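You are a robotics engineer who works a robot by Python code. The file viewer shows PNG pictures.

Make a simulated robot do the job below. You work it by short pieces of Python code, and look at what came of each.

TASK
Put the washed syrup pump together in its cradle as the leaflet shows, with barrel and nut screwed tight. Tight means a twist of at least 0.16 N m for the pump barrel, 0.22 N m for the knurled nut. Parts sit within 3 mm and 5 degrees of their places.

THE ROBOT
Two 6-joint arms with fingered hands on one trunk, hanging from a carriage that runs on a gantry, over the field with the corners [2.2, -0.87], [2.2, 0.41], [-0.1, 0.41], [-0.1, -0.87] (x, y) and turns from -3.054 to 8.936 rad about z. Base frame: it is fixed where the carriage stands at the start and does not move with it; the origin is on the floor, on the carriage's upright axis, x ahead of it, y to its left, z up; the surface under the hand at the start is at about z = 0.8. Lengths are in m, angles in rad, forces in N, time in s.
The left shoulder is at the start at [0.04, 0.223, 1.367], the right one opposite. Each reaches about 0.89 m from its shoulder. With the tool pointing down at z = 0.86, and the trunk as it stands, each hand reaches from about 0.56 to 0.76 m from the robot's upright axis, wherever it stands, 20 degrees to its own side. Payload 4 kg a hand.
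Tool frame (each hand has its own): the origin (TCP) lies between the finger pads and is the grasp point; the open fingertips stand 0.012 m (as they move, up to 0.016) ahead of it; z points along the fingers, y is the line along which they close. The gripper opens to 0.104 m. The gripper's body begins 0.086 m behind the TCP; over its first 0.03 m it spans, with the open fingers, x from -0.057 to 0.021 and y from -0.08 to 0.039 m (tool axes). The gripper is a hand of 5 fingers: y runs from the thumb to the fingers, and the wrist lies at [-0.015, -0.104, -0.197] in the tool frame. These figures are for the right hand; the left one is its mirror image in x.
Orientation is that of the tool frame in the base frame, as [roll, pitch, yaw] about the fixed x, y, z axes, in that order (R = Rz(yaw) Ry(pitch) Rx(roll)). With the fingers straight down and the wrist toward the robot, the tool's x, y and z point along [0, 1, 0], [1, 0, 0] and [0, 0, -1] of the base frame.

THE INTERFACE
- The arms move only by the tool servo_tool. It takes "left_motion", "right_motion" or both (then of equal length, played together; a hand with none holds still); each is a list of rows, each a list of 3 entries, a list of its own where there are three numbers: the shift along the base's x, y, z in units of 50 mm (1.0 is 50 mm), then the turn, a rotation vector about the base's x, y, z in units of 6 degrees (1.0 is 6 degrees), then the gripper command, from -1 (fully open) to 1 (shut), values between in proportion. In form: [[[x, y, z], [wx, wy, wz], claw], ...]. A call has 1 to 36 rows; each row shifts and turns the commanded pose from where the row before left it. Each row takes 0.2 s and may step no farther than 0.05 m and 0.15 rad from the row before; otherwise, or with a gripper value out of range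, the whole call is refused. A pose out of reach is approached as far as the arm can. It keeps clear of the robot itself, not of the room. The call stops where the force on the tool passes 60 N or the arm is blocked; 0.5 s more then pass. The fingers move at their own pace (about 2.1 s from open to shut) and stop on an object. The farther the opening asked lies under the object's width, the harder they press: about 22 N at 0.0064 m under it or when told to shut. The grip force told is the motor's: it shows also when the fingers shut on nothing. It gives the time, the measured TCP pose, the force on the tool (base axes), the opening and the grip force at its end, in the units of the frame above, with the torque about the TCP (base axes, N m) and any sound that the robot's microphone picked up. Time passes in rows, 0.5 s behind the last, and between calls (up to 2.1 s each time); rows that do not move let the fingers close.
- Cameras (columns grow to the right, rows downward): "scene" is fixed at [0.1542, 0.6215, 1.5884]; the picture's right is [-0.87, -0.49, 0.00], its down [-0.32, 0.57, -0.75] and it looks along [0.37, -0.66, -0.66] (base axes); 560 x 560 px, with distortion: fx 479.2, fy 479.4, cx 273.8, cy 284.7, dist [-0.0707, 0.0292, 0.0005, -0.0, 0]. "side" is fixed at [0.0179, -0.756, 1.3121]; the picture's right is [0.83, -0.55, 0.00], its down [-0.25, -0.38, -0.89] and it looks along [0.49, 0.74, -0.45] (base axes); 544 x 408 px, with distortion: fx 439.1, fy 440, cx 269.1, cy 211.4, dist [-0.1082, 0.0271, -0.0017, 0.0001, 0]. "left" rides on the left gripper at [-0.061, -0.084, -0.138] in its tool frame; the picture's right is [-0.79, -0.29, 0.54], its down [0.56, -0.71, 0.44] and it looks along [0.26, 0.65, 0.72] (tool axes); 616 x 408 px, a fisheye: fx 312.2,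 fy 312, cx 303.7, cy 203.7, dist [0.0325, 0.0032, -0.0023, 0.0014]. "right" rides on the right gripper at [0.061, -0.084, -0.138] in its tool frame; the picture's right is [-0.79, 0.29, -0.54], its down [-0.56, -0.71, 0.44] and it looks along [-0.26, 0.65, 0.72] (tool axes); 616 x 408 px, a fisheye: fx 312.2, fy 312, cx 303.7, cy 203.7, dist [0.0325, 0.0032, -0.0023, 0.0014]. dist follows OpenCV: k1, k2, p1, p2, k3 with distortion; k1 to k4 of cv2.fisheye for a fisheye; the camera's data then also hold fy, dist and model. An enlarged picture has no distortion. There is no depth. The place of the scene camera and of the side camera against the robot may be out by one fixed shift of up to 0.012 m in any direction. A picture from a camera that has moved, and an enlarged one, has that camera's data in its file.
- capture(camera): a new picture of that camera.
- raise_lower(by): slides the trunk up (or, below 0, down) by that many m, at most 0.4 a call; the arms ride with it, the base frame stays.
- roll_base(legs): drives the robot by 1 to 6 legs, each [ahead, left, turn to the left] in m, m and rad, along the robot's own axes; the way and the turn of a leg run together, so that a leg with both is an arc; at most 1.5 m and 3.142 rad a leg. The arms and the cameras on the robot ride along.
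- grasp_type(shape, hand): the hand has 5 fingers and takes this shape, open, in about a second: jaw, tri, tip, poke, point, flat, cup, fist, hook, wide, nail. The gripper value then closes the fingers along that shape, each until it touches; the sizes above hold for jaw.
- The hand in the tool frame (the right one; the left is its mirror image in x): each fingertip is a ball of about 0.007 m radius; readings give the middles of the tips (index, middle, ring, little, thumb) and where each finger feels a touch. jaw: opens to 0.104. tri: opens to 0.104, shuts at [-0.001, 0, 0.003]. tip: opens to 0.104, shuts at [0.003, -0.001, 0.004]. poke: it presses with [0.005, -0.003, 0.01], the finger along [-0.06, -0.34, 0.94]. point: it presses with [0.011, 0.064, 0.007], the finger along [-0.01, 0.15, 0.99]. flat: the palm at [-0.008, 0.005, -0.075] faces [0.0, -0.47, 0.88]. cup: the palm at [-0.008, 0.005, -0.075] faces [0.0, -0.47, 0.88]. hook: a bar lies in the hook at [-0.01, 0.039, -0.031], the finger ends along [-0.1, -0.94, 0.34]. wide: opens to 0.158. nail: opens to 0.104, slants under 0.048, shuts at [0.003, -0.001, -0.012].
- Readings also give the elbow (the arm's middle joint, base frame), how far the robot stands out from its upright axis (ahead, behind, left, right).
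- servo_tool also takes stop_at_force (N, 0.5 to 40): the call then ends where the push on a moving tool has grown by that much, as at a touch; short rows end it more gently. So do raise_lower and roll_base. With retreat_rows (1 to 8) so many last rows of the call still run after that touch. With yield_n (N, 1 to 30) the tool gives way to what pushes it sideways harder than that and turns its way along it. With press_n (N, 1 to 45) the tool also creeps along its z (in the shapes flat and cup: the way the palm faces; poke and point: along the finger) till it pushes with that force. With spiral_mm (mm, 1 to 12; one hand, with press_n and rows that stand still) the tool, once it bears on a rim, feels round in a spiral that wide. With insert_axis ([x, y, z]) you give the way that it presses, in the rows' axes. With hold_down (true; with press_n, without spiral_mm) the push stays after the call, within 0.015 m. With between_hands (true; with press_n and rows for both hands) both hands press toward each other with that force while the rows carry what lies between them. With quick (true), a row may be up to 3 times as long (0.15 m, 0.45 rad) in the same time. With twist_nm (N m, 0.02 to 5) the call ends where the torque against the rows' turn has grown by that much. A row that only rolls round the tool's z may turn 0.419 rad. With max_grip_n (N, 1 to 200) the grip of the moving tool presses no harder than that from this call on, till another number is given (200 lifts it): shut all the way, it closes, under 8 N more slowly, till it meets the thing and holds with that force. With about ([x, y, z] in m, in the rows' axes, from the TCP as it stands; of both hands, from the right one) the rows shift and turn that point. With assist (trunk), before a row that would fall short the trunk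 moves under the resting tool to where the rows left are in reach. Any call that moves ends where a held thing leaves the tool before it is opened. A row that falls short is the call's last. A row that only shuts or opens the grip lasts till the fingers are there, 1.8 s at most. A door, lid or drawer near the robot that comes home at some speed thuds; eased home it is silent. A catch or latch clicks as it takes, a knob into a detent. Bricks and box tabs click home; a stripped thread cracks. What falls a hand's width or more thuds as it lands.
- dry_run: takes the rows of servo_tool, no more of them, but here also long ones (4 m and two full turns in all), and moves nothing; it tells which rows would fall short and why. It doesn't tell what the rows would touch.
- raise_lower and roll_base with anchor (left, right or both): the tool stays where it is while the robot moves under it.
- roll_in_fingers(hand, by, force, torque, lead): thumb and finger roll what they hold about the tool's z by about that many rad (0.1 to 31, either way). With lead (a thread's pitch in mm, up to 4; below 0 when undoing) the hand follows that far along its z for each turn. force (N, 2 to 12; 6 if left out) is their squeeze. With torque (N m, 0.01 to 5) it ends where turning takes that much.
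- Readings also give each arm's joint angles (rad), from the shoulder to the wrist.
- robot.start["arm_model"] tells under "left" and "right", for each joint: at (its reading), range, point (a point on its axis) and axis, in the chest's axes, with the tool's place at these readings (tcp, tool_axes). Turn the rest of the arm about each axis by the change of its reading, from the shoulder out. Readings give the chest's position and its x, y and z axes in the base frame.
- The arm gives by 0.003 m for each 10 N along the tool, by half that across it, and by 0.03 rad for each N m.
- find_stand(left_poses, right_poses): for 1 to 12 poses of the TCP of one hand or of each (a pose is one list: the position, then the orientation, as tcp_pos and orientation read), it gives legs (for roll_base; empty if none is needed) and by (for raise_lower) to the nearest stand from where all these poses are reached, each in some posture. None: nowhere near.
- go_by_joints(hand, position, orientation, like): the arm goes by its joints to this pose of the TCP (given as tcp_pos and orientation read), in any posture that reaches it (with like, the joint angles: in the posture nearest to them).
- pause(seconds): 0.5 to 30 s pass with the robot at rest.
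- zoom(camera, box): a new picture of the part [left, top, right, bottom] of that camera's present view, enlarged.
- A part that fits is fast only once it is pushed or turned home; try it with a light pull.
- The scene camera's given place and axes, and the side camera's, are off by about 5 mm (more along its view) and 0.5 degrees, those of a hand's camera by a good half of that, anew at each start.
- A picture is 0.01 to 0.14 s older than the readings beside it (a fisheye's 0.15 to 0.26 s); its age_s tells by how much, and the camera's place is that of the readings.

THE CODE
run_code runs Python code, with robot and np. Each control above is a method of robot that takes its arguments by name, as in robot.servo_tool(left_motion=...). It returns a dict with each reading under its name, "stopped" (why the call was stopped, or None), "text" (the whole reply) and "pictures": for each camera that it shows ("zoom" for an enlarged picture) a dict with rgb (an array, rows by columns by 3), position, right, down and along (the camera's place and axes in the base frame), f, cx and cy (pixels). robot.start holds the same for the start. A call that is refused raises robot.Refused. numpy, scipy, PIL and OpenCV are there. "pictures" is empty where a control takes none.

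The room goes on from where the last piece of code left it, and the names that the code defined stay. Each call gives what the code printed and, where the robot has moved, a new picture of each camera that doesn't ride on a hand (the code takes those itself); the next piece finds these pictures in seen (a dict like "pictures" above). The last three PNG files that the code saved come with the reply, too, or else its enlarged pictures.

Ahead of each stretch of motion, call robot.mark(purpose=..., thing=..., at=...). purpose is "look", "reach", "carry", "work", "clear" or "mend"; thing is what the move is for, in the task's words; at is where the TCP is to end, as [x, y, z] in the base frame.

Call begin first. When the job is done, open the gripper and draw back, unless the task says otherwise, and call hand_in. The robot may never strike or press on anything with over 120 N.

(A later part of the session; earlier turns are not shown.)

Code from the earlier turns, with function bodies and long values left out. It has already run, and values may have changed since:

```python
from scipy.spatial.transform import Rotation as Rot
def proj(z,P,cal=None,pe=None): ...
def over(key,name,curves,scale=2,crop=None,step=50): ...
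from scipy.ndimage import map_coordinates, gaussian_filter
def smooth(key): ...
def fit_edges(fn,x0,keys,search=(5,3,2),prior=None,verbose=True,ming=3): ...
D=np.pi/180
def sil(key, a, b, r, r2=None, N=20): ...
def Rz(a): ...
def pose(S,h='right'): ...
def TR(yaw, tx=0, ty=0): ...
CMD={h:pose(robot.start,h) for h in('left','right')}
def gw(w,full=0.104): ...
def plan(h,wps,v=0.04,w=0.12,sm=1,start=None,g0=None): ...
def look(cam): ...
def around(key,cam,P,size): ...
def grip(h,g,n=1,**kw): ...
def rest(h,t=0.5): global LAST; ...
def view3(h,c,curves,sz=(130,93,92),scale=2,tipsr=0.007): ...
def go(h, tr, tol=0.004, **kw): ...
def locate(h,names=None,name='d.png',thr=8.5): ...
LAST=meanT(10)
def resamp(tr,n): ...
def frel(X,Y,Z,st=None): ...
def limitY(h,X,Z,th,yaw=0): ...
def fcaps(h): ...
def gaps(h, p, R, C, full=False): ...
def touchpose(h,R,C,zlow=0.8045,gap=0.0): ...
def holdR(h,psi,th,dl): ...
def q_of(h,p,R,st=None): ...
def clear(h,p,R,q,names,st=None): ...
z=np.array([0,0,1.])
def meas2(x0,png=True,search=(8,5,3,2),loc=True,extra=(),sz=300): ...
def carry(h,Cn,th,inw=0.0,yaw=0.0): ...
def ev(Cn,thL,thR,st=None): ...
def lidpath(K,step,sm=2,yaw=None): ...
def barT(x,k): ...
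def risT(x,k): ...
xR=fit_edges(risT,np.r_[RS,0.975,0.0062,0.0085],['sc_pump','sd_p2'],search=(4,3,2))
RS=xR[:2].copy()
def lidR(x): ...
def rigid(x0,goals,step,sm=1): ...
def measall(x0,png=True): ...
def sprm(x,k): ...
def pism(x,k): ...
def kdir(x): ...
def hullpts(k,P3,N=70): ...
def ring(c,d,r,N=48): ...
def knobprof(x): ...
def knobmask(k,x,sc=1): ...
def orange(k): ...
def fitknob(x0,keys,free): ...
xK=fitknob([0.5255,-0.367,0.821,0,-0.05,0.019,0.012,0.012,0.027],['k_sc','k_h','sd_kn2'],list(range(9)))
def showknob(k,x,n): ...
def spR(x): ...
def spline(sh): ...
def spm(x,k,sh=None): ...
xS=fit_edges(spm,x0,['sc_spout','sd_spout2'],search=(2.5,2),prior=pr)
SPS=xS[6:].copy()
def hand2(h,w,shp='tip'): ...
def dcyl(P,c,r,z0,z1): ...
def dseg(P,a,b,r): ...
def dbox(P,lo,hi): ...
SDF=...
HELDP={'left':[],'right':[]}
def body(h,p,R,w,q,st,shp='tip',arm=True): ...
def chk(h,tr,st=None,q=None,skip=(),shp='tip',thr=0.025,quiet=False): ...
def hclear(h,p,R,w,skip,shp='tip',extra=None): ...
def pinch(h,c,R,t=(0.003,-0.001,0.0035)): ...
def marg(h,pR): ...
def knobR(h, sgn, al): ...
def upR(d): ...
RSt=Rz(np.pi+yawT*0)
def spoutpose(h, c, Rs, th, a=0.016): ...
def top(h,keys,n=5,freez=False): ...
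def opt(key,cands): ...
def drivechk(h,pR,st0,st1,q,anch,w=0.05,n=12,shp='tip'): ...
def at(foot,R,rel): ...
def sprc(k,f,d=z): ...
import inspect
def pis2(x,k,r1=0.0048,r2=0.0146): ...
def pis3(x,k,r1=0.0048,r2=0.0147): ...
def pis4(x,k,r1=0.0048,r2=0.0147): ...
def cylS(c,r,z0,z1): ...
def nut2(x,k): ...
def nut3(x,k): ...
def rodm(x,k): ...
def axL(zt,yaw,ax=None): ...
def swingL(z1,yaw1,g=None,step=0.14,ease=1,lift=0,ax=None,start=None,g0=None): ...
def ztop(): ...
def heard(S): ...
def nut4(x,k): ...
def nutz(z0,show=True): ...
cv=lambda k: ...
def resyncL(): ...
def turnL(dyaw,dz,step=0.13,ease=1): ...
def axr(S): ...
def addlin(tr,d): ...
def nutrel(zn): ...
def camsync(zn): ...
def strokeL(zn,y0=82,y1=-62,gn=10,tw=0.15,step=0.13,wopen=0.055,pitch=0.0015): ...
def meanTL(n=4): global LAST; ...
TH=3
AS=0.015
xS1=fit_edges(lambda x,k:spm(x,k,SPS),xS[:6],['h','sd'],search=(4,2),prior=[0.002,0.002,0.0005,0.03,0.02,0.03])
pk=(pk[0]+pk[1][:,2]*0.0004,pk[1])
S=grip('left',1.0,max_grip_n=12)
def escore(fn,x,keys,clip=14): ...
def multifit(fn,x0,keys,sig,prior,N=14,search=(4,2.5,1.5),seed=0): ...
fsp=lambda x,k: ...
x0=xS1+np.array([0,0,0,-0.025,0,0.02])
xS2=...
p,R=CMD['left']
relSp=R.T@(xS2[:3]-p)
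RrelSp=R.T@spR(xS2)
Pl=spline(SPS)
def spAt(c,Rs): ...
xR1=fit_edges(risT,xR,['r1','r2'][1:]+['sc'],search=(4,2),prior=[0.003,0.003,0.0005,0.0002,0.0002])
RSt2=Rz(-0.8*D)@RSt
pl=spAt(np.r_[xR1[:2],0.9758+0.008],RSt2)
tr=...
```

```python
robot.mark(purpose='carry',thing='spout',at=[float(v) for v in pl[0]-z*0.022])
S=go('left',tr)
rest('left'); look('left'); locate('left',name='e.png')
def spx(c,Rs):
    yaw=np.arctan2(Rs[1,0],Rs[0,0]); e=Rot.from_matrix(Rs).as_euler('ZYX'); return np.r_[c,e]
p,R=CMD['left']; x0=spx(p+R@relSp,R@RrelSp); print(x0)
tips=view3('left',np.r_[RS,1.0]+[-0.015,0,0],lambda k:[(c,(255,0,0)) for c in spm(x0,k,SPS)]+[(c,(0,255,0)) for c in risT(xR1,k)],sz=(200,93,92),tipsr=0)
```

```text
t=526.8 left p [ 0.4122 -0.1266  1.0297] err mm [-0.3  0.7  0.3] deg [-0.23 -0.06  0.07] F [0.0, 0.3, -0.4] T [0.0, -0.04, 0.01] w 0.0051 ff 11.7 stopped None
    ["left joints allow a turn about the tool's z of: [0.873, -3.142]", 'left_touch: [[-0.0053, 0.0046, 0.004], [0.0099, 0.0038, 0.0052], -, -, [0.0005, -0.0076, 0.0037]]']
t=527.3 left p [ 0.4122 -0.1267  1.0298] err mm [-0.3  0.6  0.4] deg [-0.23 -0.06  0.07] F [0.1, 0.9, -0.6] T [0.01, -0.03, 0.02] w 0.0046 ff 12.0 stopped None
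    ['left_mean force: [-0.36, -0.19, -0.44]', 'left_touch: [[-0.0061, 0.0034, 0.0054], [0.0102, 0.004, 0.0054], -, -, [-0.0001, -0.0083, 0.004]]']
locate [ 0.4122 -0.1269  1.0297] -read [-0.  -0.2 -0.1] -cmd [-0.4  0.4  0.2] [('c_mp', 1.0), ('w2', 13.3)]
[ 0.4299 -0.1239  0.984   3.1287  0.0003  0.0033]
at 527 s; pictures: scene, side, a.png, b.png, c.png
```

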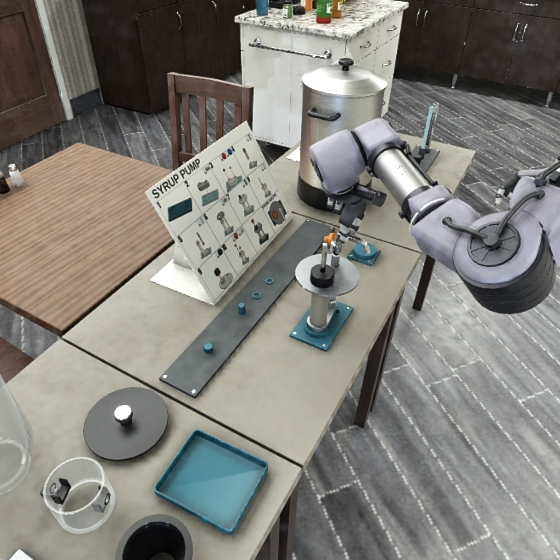

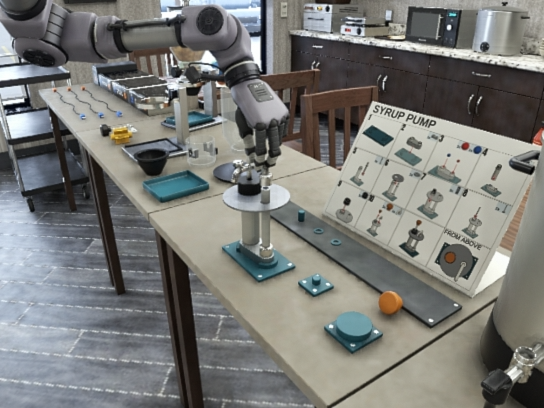

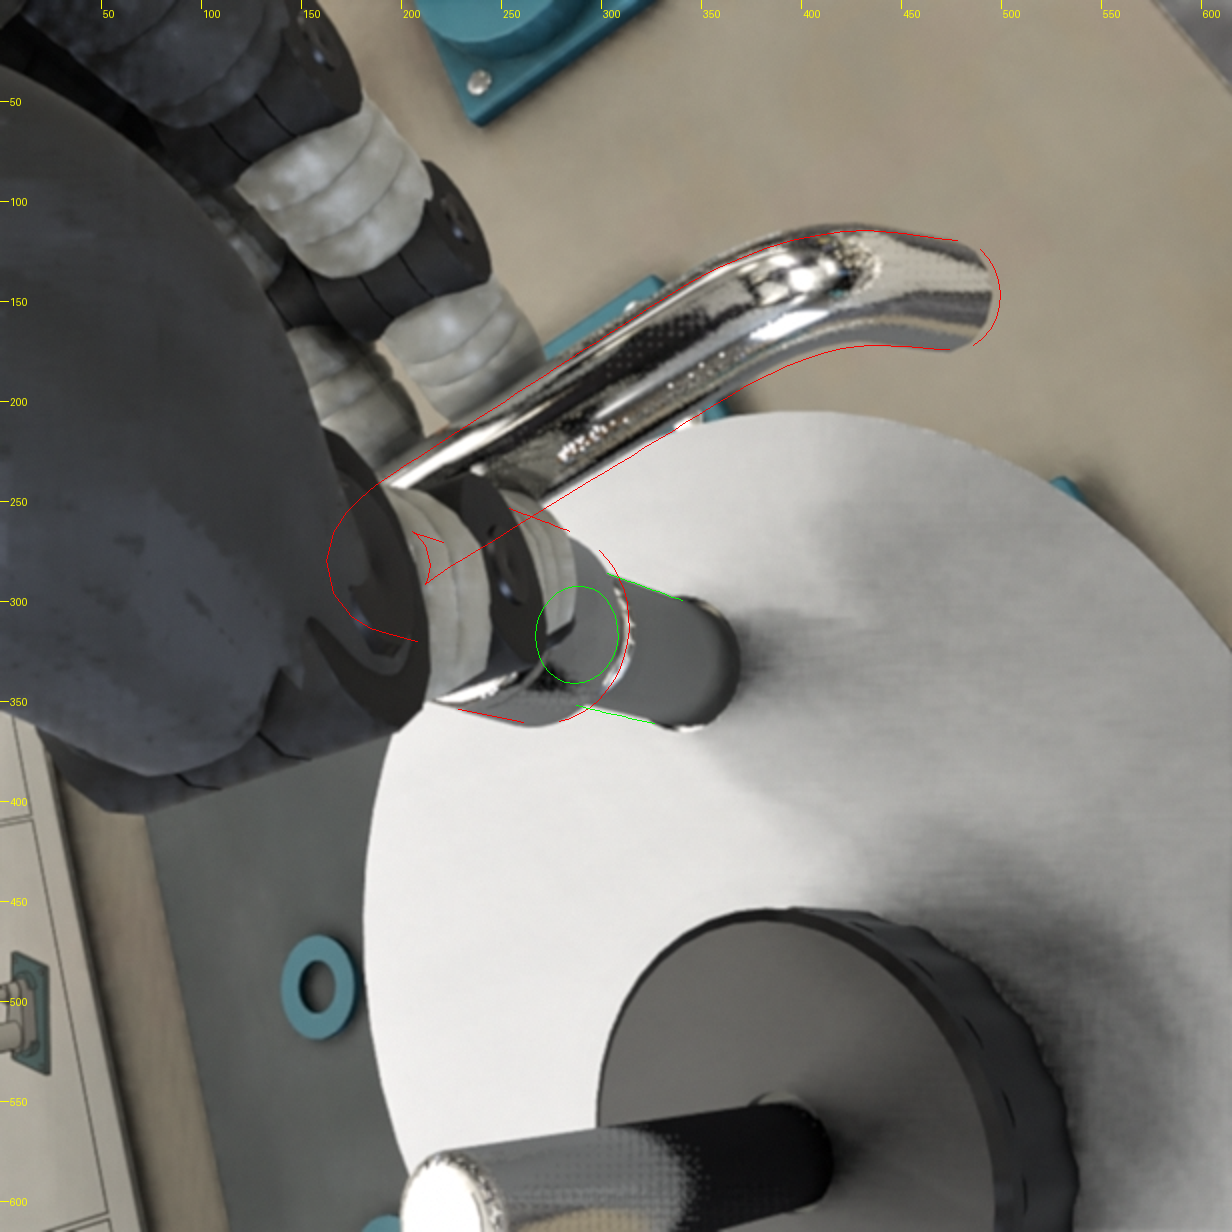

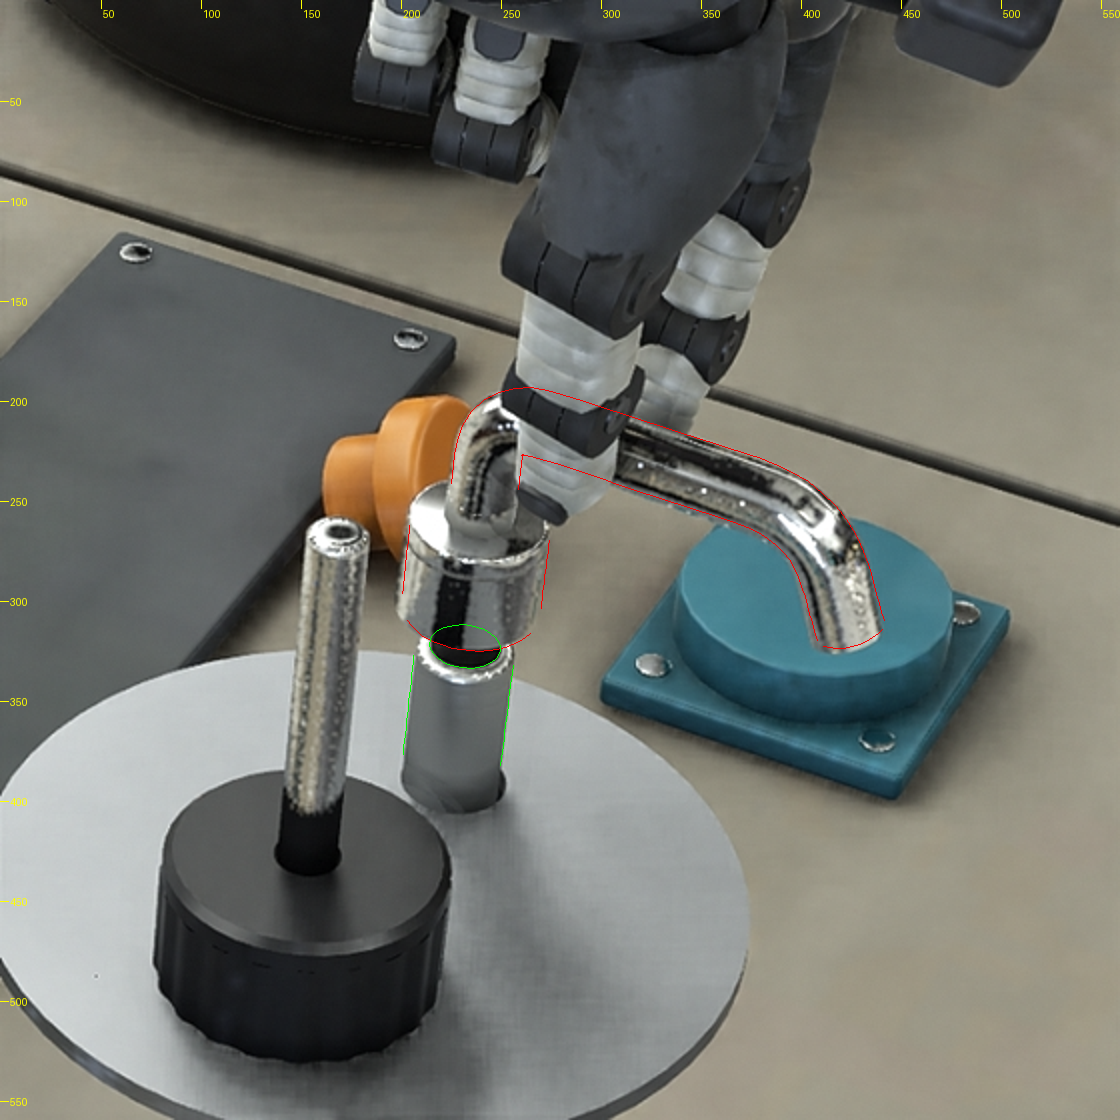

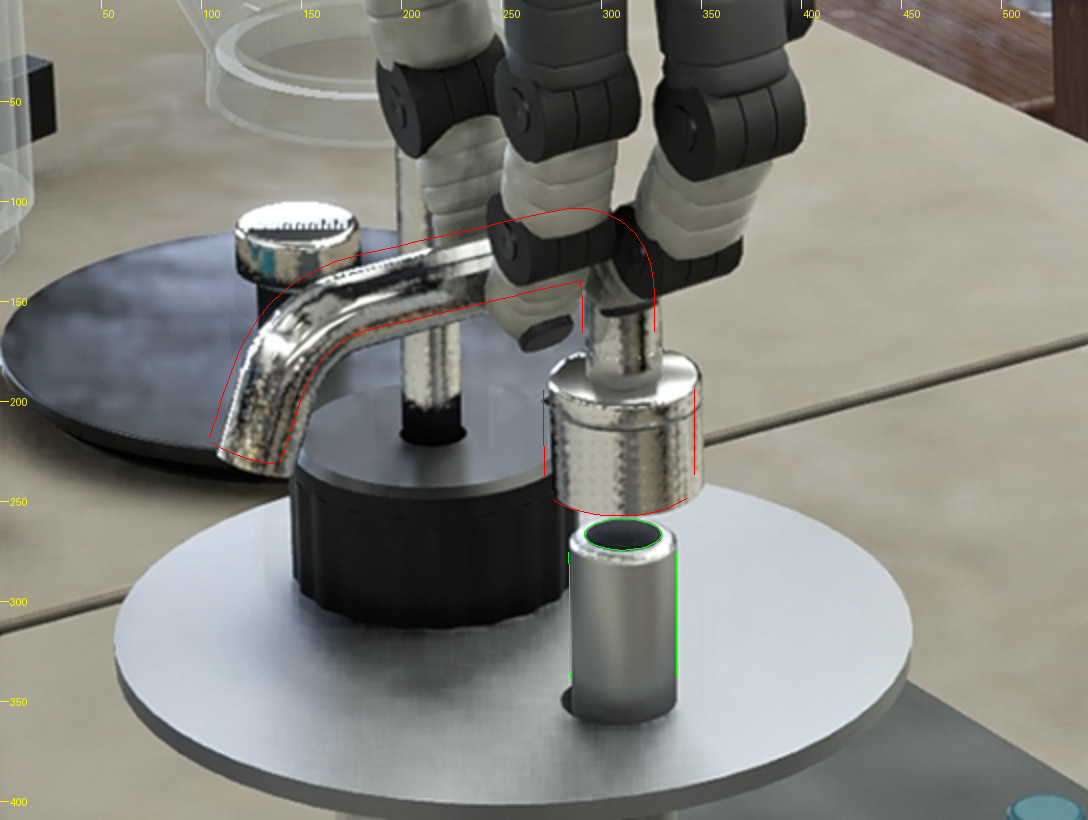

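```python
def fsp2(x,k):
    c=spm(x,k,SPS); c[0]=c[0][14:]; c[1]=c[1][14:]
    R=spR(x); d=R[:,2]
    if k=='h': return c[:2]+c[4:]
    return c+sil(k,x[:3]+d*0.021,x[:3]+d*0.028,0.0056,N=8)
xS3=multifit(fsp2,x0+[0.0006,0,-0.0005,0,0.01,0],['h','sd','sc'],np.array([0.0005,0.0005,0.0005,0.012,0.012,0.015]),[0.003,0.003,0.003,0.05,0.05,0.05])
xS3b=multifit(fsp2,xS3,['sd','sc'],np.array([0.0002,0.0002,0.0002,0.005,0.005,0.005]),[0.003,0.003,0.003,0.05,0.05,0.05],N=5)
xR2=fit_edges(risT,xR1,['sd','sc'],search=(3,2),prior=[0.003,0.003,0.0005,0.0002,0.0002])
for k,n in zip(['h','sc','sd'],'abc'): over(k,n+'.png',[(c,(255,0,0)) for c in fsp2(xS3b,k)],scale=2)
```

```text
12.43 [ 0.431  -0.1242  0.9837  3.1317  0.0248 -0.0137]
12.4 [ 0.4311 -0.1245  0.9836  3.1413  0.0251  0.0154]
12.38 [ 0.431  -0.1245  0.9836  3.1436  0.025   0.0182]
12.9 [ 0.4312 -0.1237  0.9836  3.1223  0.0249 -0.0526]
12.86 [ 0.4312 -0.1236  0.9836  3.122   0.0249 -0.0564]
12.82 [ 0.4313 -0.1236  0.9836  3.1221  0.025  -0.0547]
fit [ 0.4302 -0.1245  0.9757  0.0061  0.0085] med res 0.21 124
at 527 s; pictures: a.png, b.png, c.png
```

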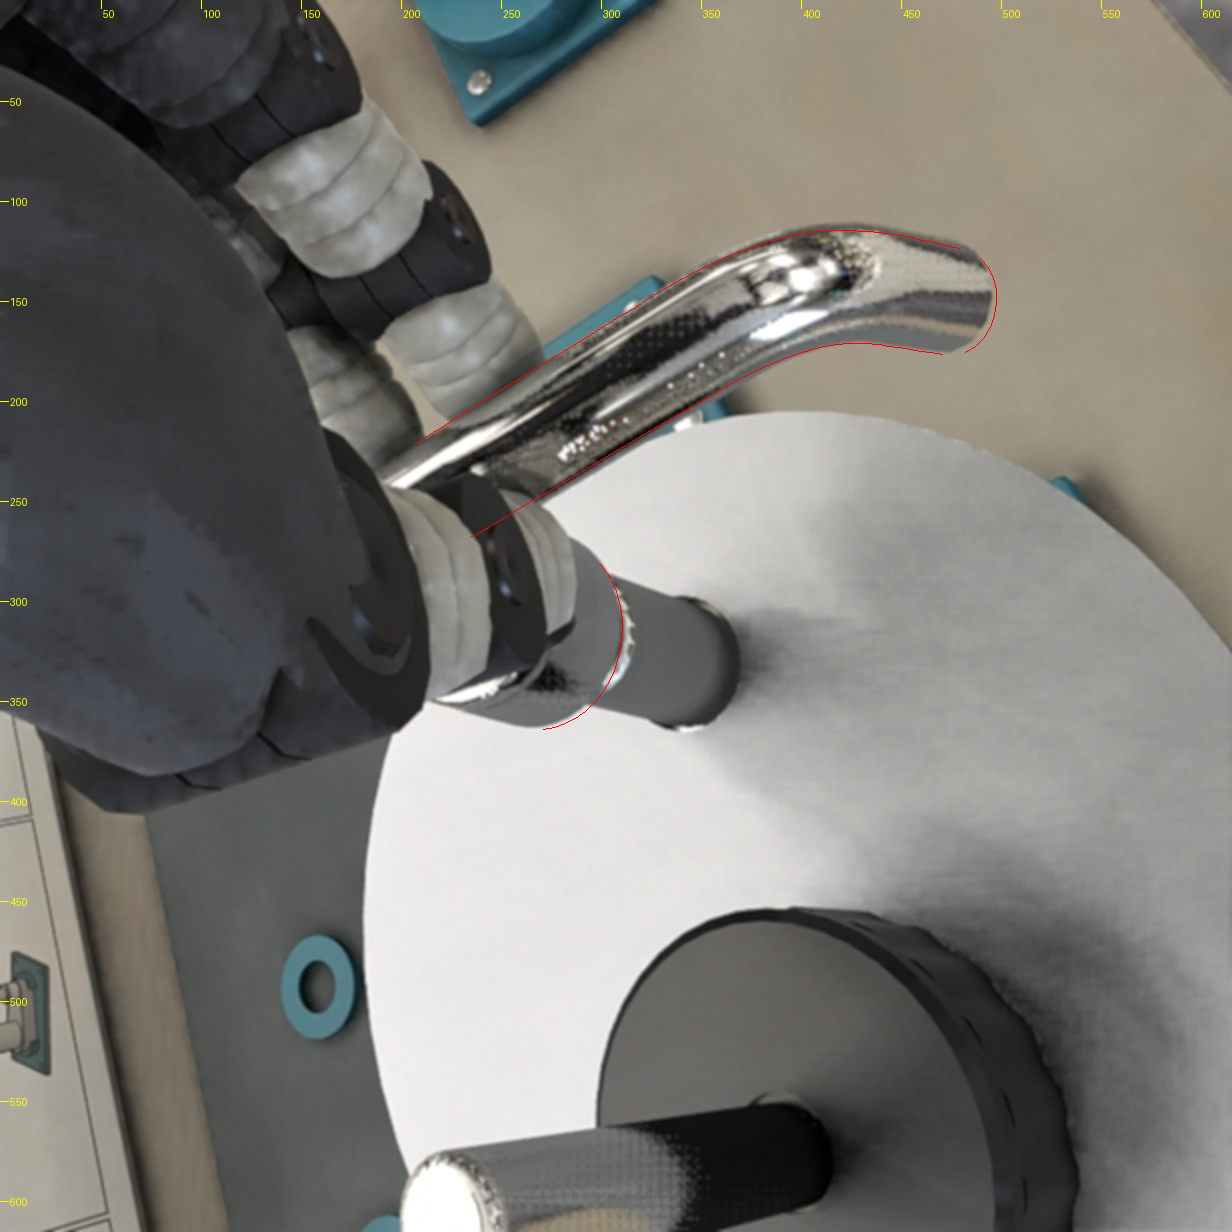

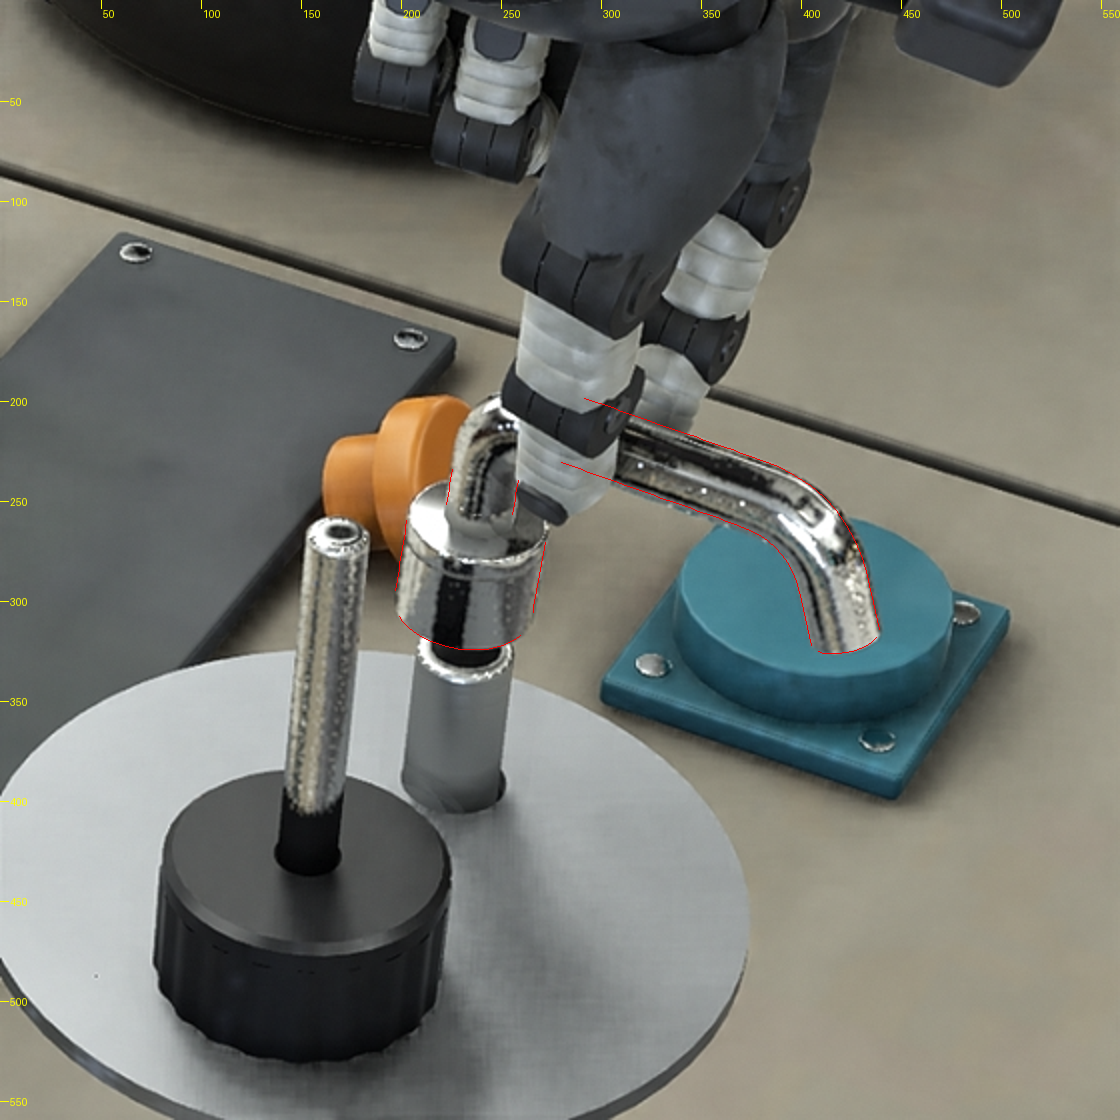

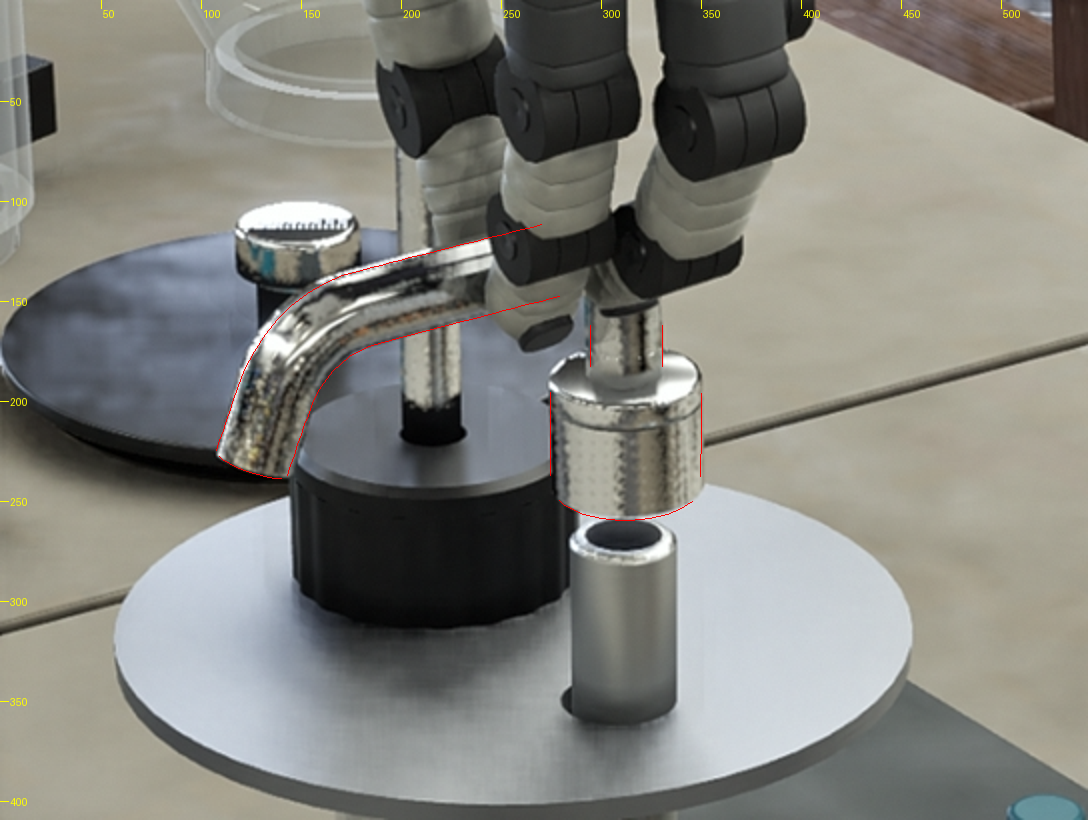

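```python
xe=np.array([0.4311,-0.1241,0.9836,3.131,0.025,-0.012])
p,R=CMD['left']; relSp=R.T@(xe[:3]-p); RrelSp=R.T@spR(xe)
a=np.array([0.43025,-0.1244])
t1=spAt(np.r_[a,0.9795],RSt2); t2=spAt(np.r_[a,0.956],RSt2)
tr=plan('left',[(t1[0],t1[1],None,0.0022),(t2[0],t2[1],None,0.002)],sm=0)
S=go('left',tr,stop_at_force=3.0); print(heard(S))
rest('left'); look('left')
p,R=pose(LAST,'left'); x0=spx(p+R@relSp,R@RrelSp); print(x0)
tips=view3('left',np.r_[RS,0.99]+[-0.015,0,0],lambda k:[(c,(255,0,0)) for c in spm(x0,k,SPS)],sz=(200,93,92),tipsr=0)
```

```text
t=530.6 left p [ 0.4126 -0.1267  1.0075] err mm [0. 0. 0.] deg [0. 0. 0.] F [-0.2, 0.2, 2.3] T [-0.01, -0.03, 0.02] w 0.0038 ff 12.0 stopped stopped in row 14 (left hand): the force on the tool changed by as much as was asked; the commanded pose now lies on the row's line, as far along as the tool got
    ["left joints allow a turn about the tool's z of: [0.873, -3.142]", 'heard: snap', "stopped in row 14 (left hand): the force on the tool changed by as much as was asked; the commanded pose now lies on the row's line, as far along as the tool got", 'left_touch: [[-0.0069, 0.0041, 0.0048], [0.0103, 0.0044, 0.0049], -, -, [-0.0001, -0.0076, 0.0046]]']
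['heard: snap']
t=531.1 left p [ 0.4126 -0.1266  1.0075] err mm [0.  0.1 0. ] deg [0. 0. 0.] F [0.8, -1.3, 2.2] T [0.0, -0.03, -0.03] w 0.0038 ff 11.8 stopped None
    ['left_mean force: [-0.35, 0.18, 2.17]', 'left_touch: [[-0.0064, 0.0031, 0.0043], [0.0102, 0.0039, 0.0042], -, -, [0.0002, -0.0083, 0.0043]]']
[ 0.4307 -0.1244  0.9611  3.1307  0.0062  0.0001]
at 531 s; pictures: scene, side, a.png, b.png, c.png
```

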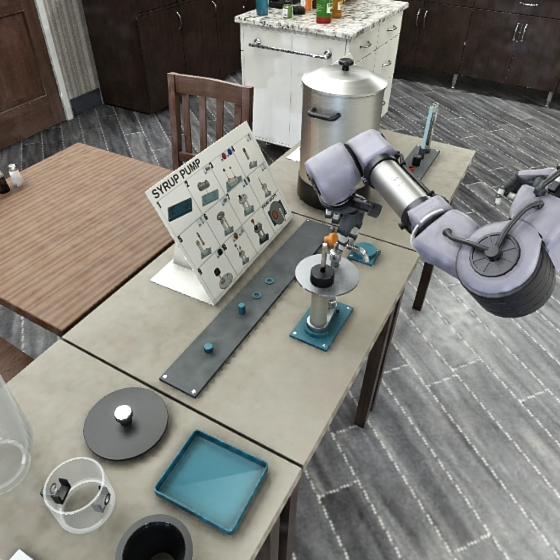

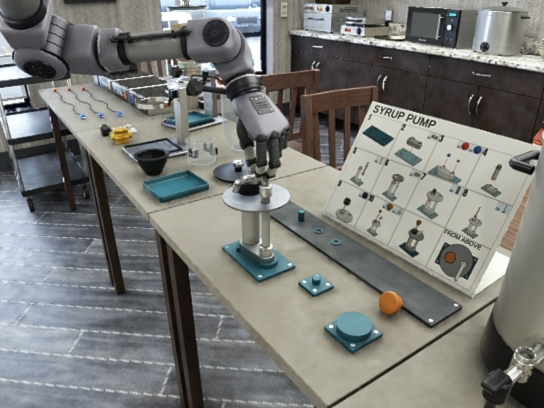

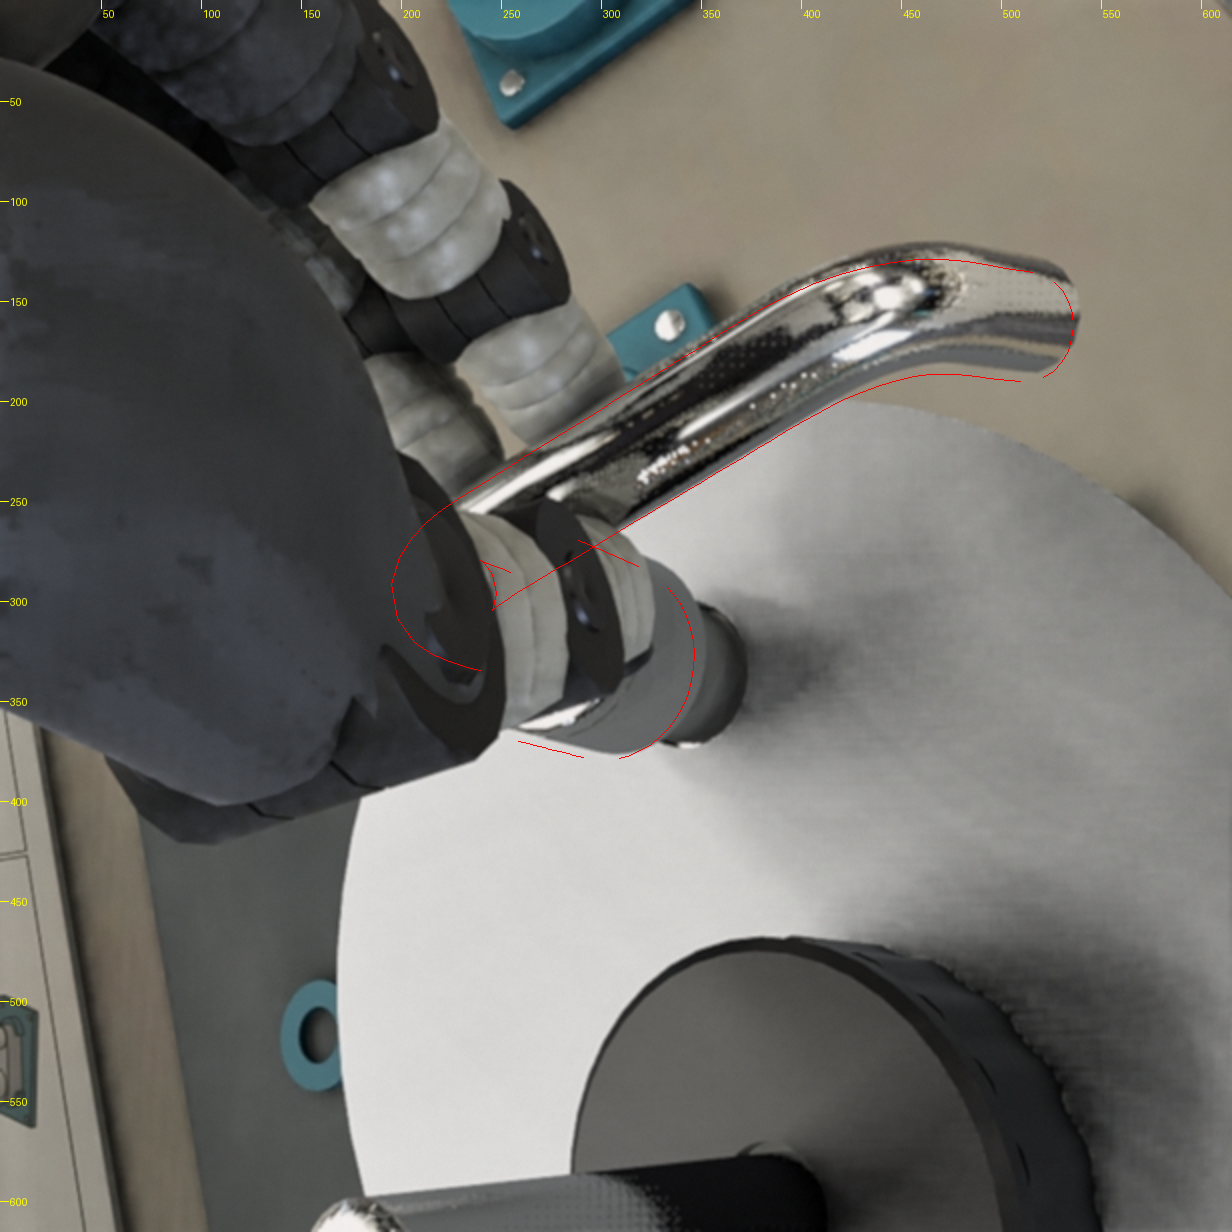

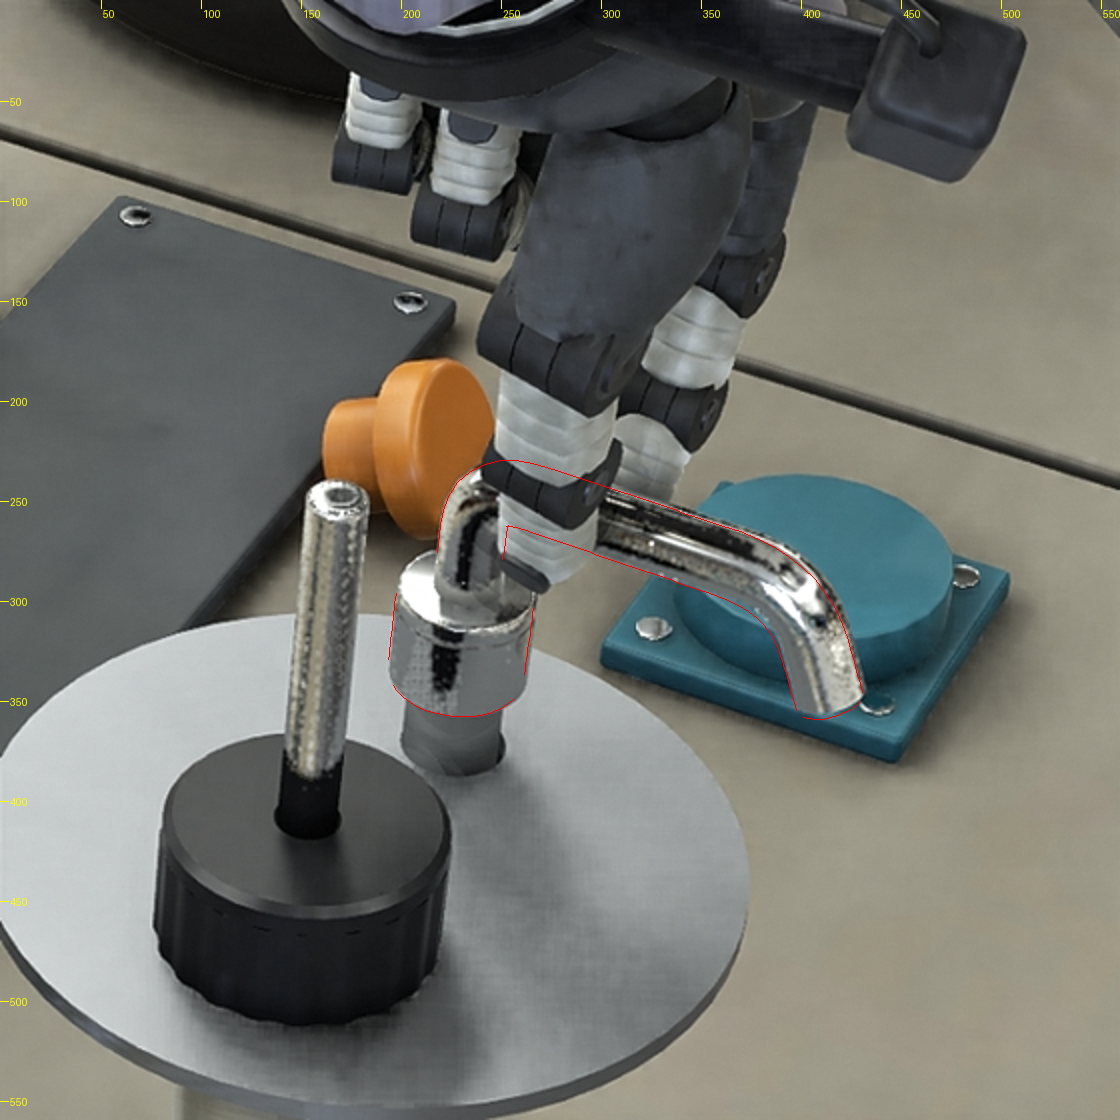

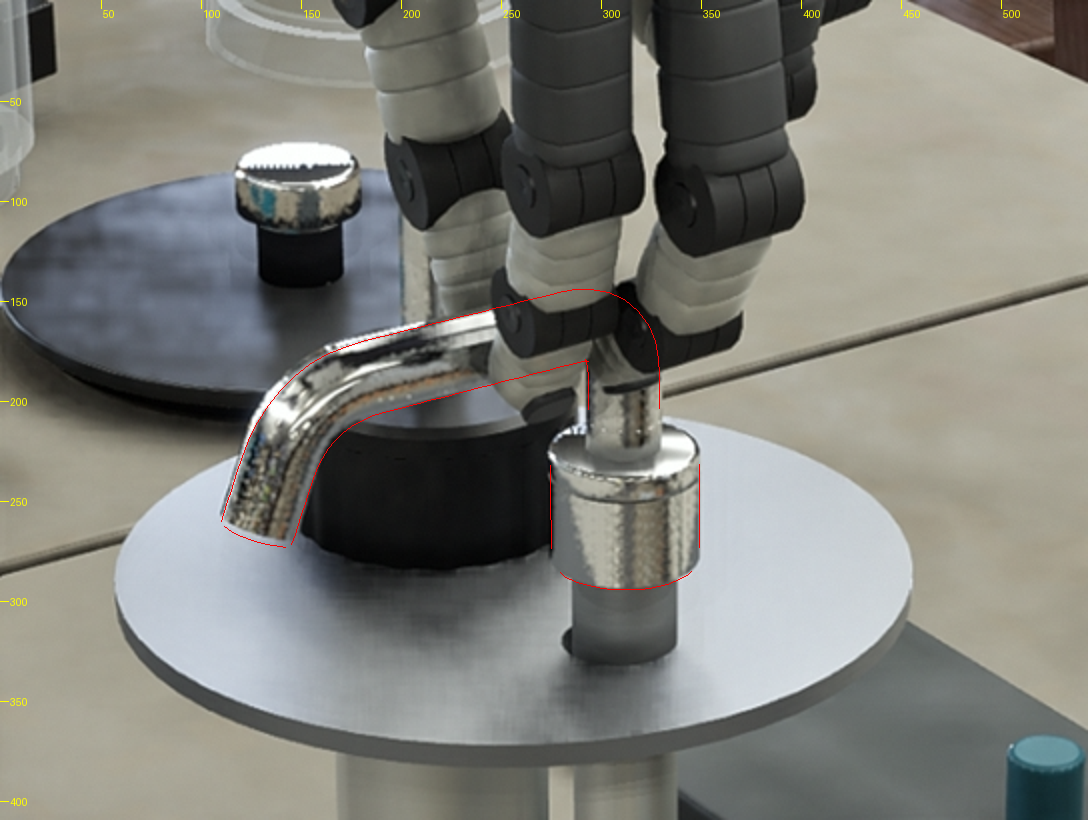

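```python
xS4=multifit(fsp2,x0,['sd','sc'],np.array([0.0002,0.0002,0.0002,0.008,0.004,0.004]),[0.001,0.001,0.003,0.05,0.004,0.004],N=6)
print('nozzle heading',xS4[3]/D)
Ps=xS4[:3]+spline(SPS)@spR(xS4).T
def capsS(P,r):
    def f(Q): return np.min(np.linalg.norm(Q[:,None]-P[None],axis=2),axis=1)-r
    return f
SDF['spoutT']=capsS(Ps,0.0058); SDF['sock']=cylS(xS4[:2],0.012,0.961,0.980); HELDP['left']=[]
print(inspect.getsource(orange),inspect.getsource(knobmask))
around('k1','scene',xK[:3],40); around('k2','side',xK[:3],50)
xK2=fitknob(xK,['k1','k2'],[0,1,2,3,4])
showknob('k1',xK2,'b.png'); showknob('k2',xK2,'c.png')
```

```text
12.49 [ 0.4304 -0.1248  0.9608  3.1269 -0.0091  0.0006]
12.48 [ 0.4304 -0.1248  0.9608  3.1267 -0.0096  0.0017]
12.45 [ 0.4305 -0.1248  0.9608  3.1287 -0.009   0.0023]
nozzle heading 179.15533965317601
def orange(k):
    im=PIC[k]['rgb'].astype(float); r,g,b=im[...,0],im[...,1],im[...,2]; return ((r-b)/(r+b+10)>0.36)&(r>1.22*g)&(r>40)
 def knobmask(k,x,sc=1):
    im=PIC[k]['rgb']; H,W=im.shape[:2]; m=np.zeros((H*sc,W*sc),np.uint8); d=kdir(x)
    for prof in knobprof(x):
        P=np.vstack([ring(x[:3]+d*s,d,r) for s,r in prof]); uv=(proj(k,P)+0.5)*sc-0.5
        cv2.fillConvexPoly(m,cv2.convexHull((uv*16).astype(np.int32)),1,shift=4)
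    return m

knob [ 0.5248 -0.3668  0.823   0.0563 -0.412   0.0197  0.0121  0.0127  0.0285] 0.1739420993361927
at 531 s; pictures: b.png, c.png
```

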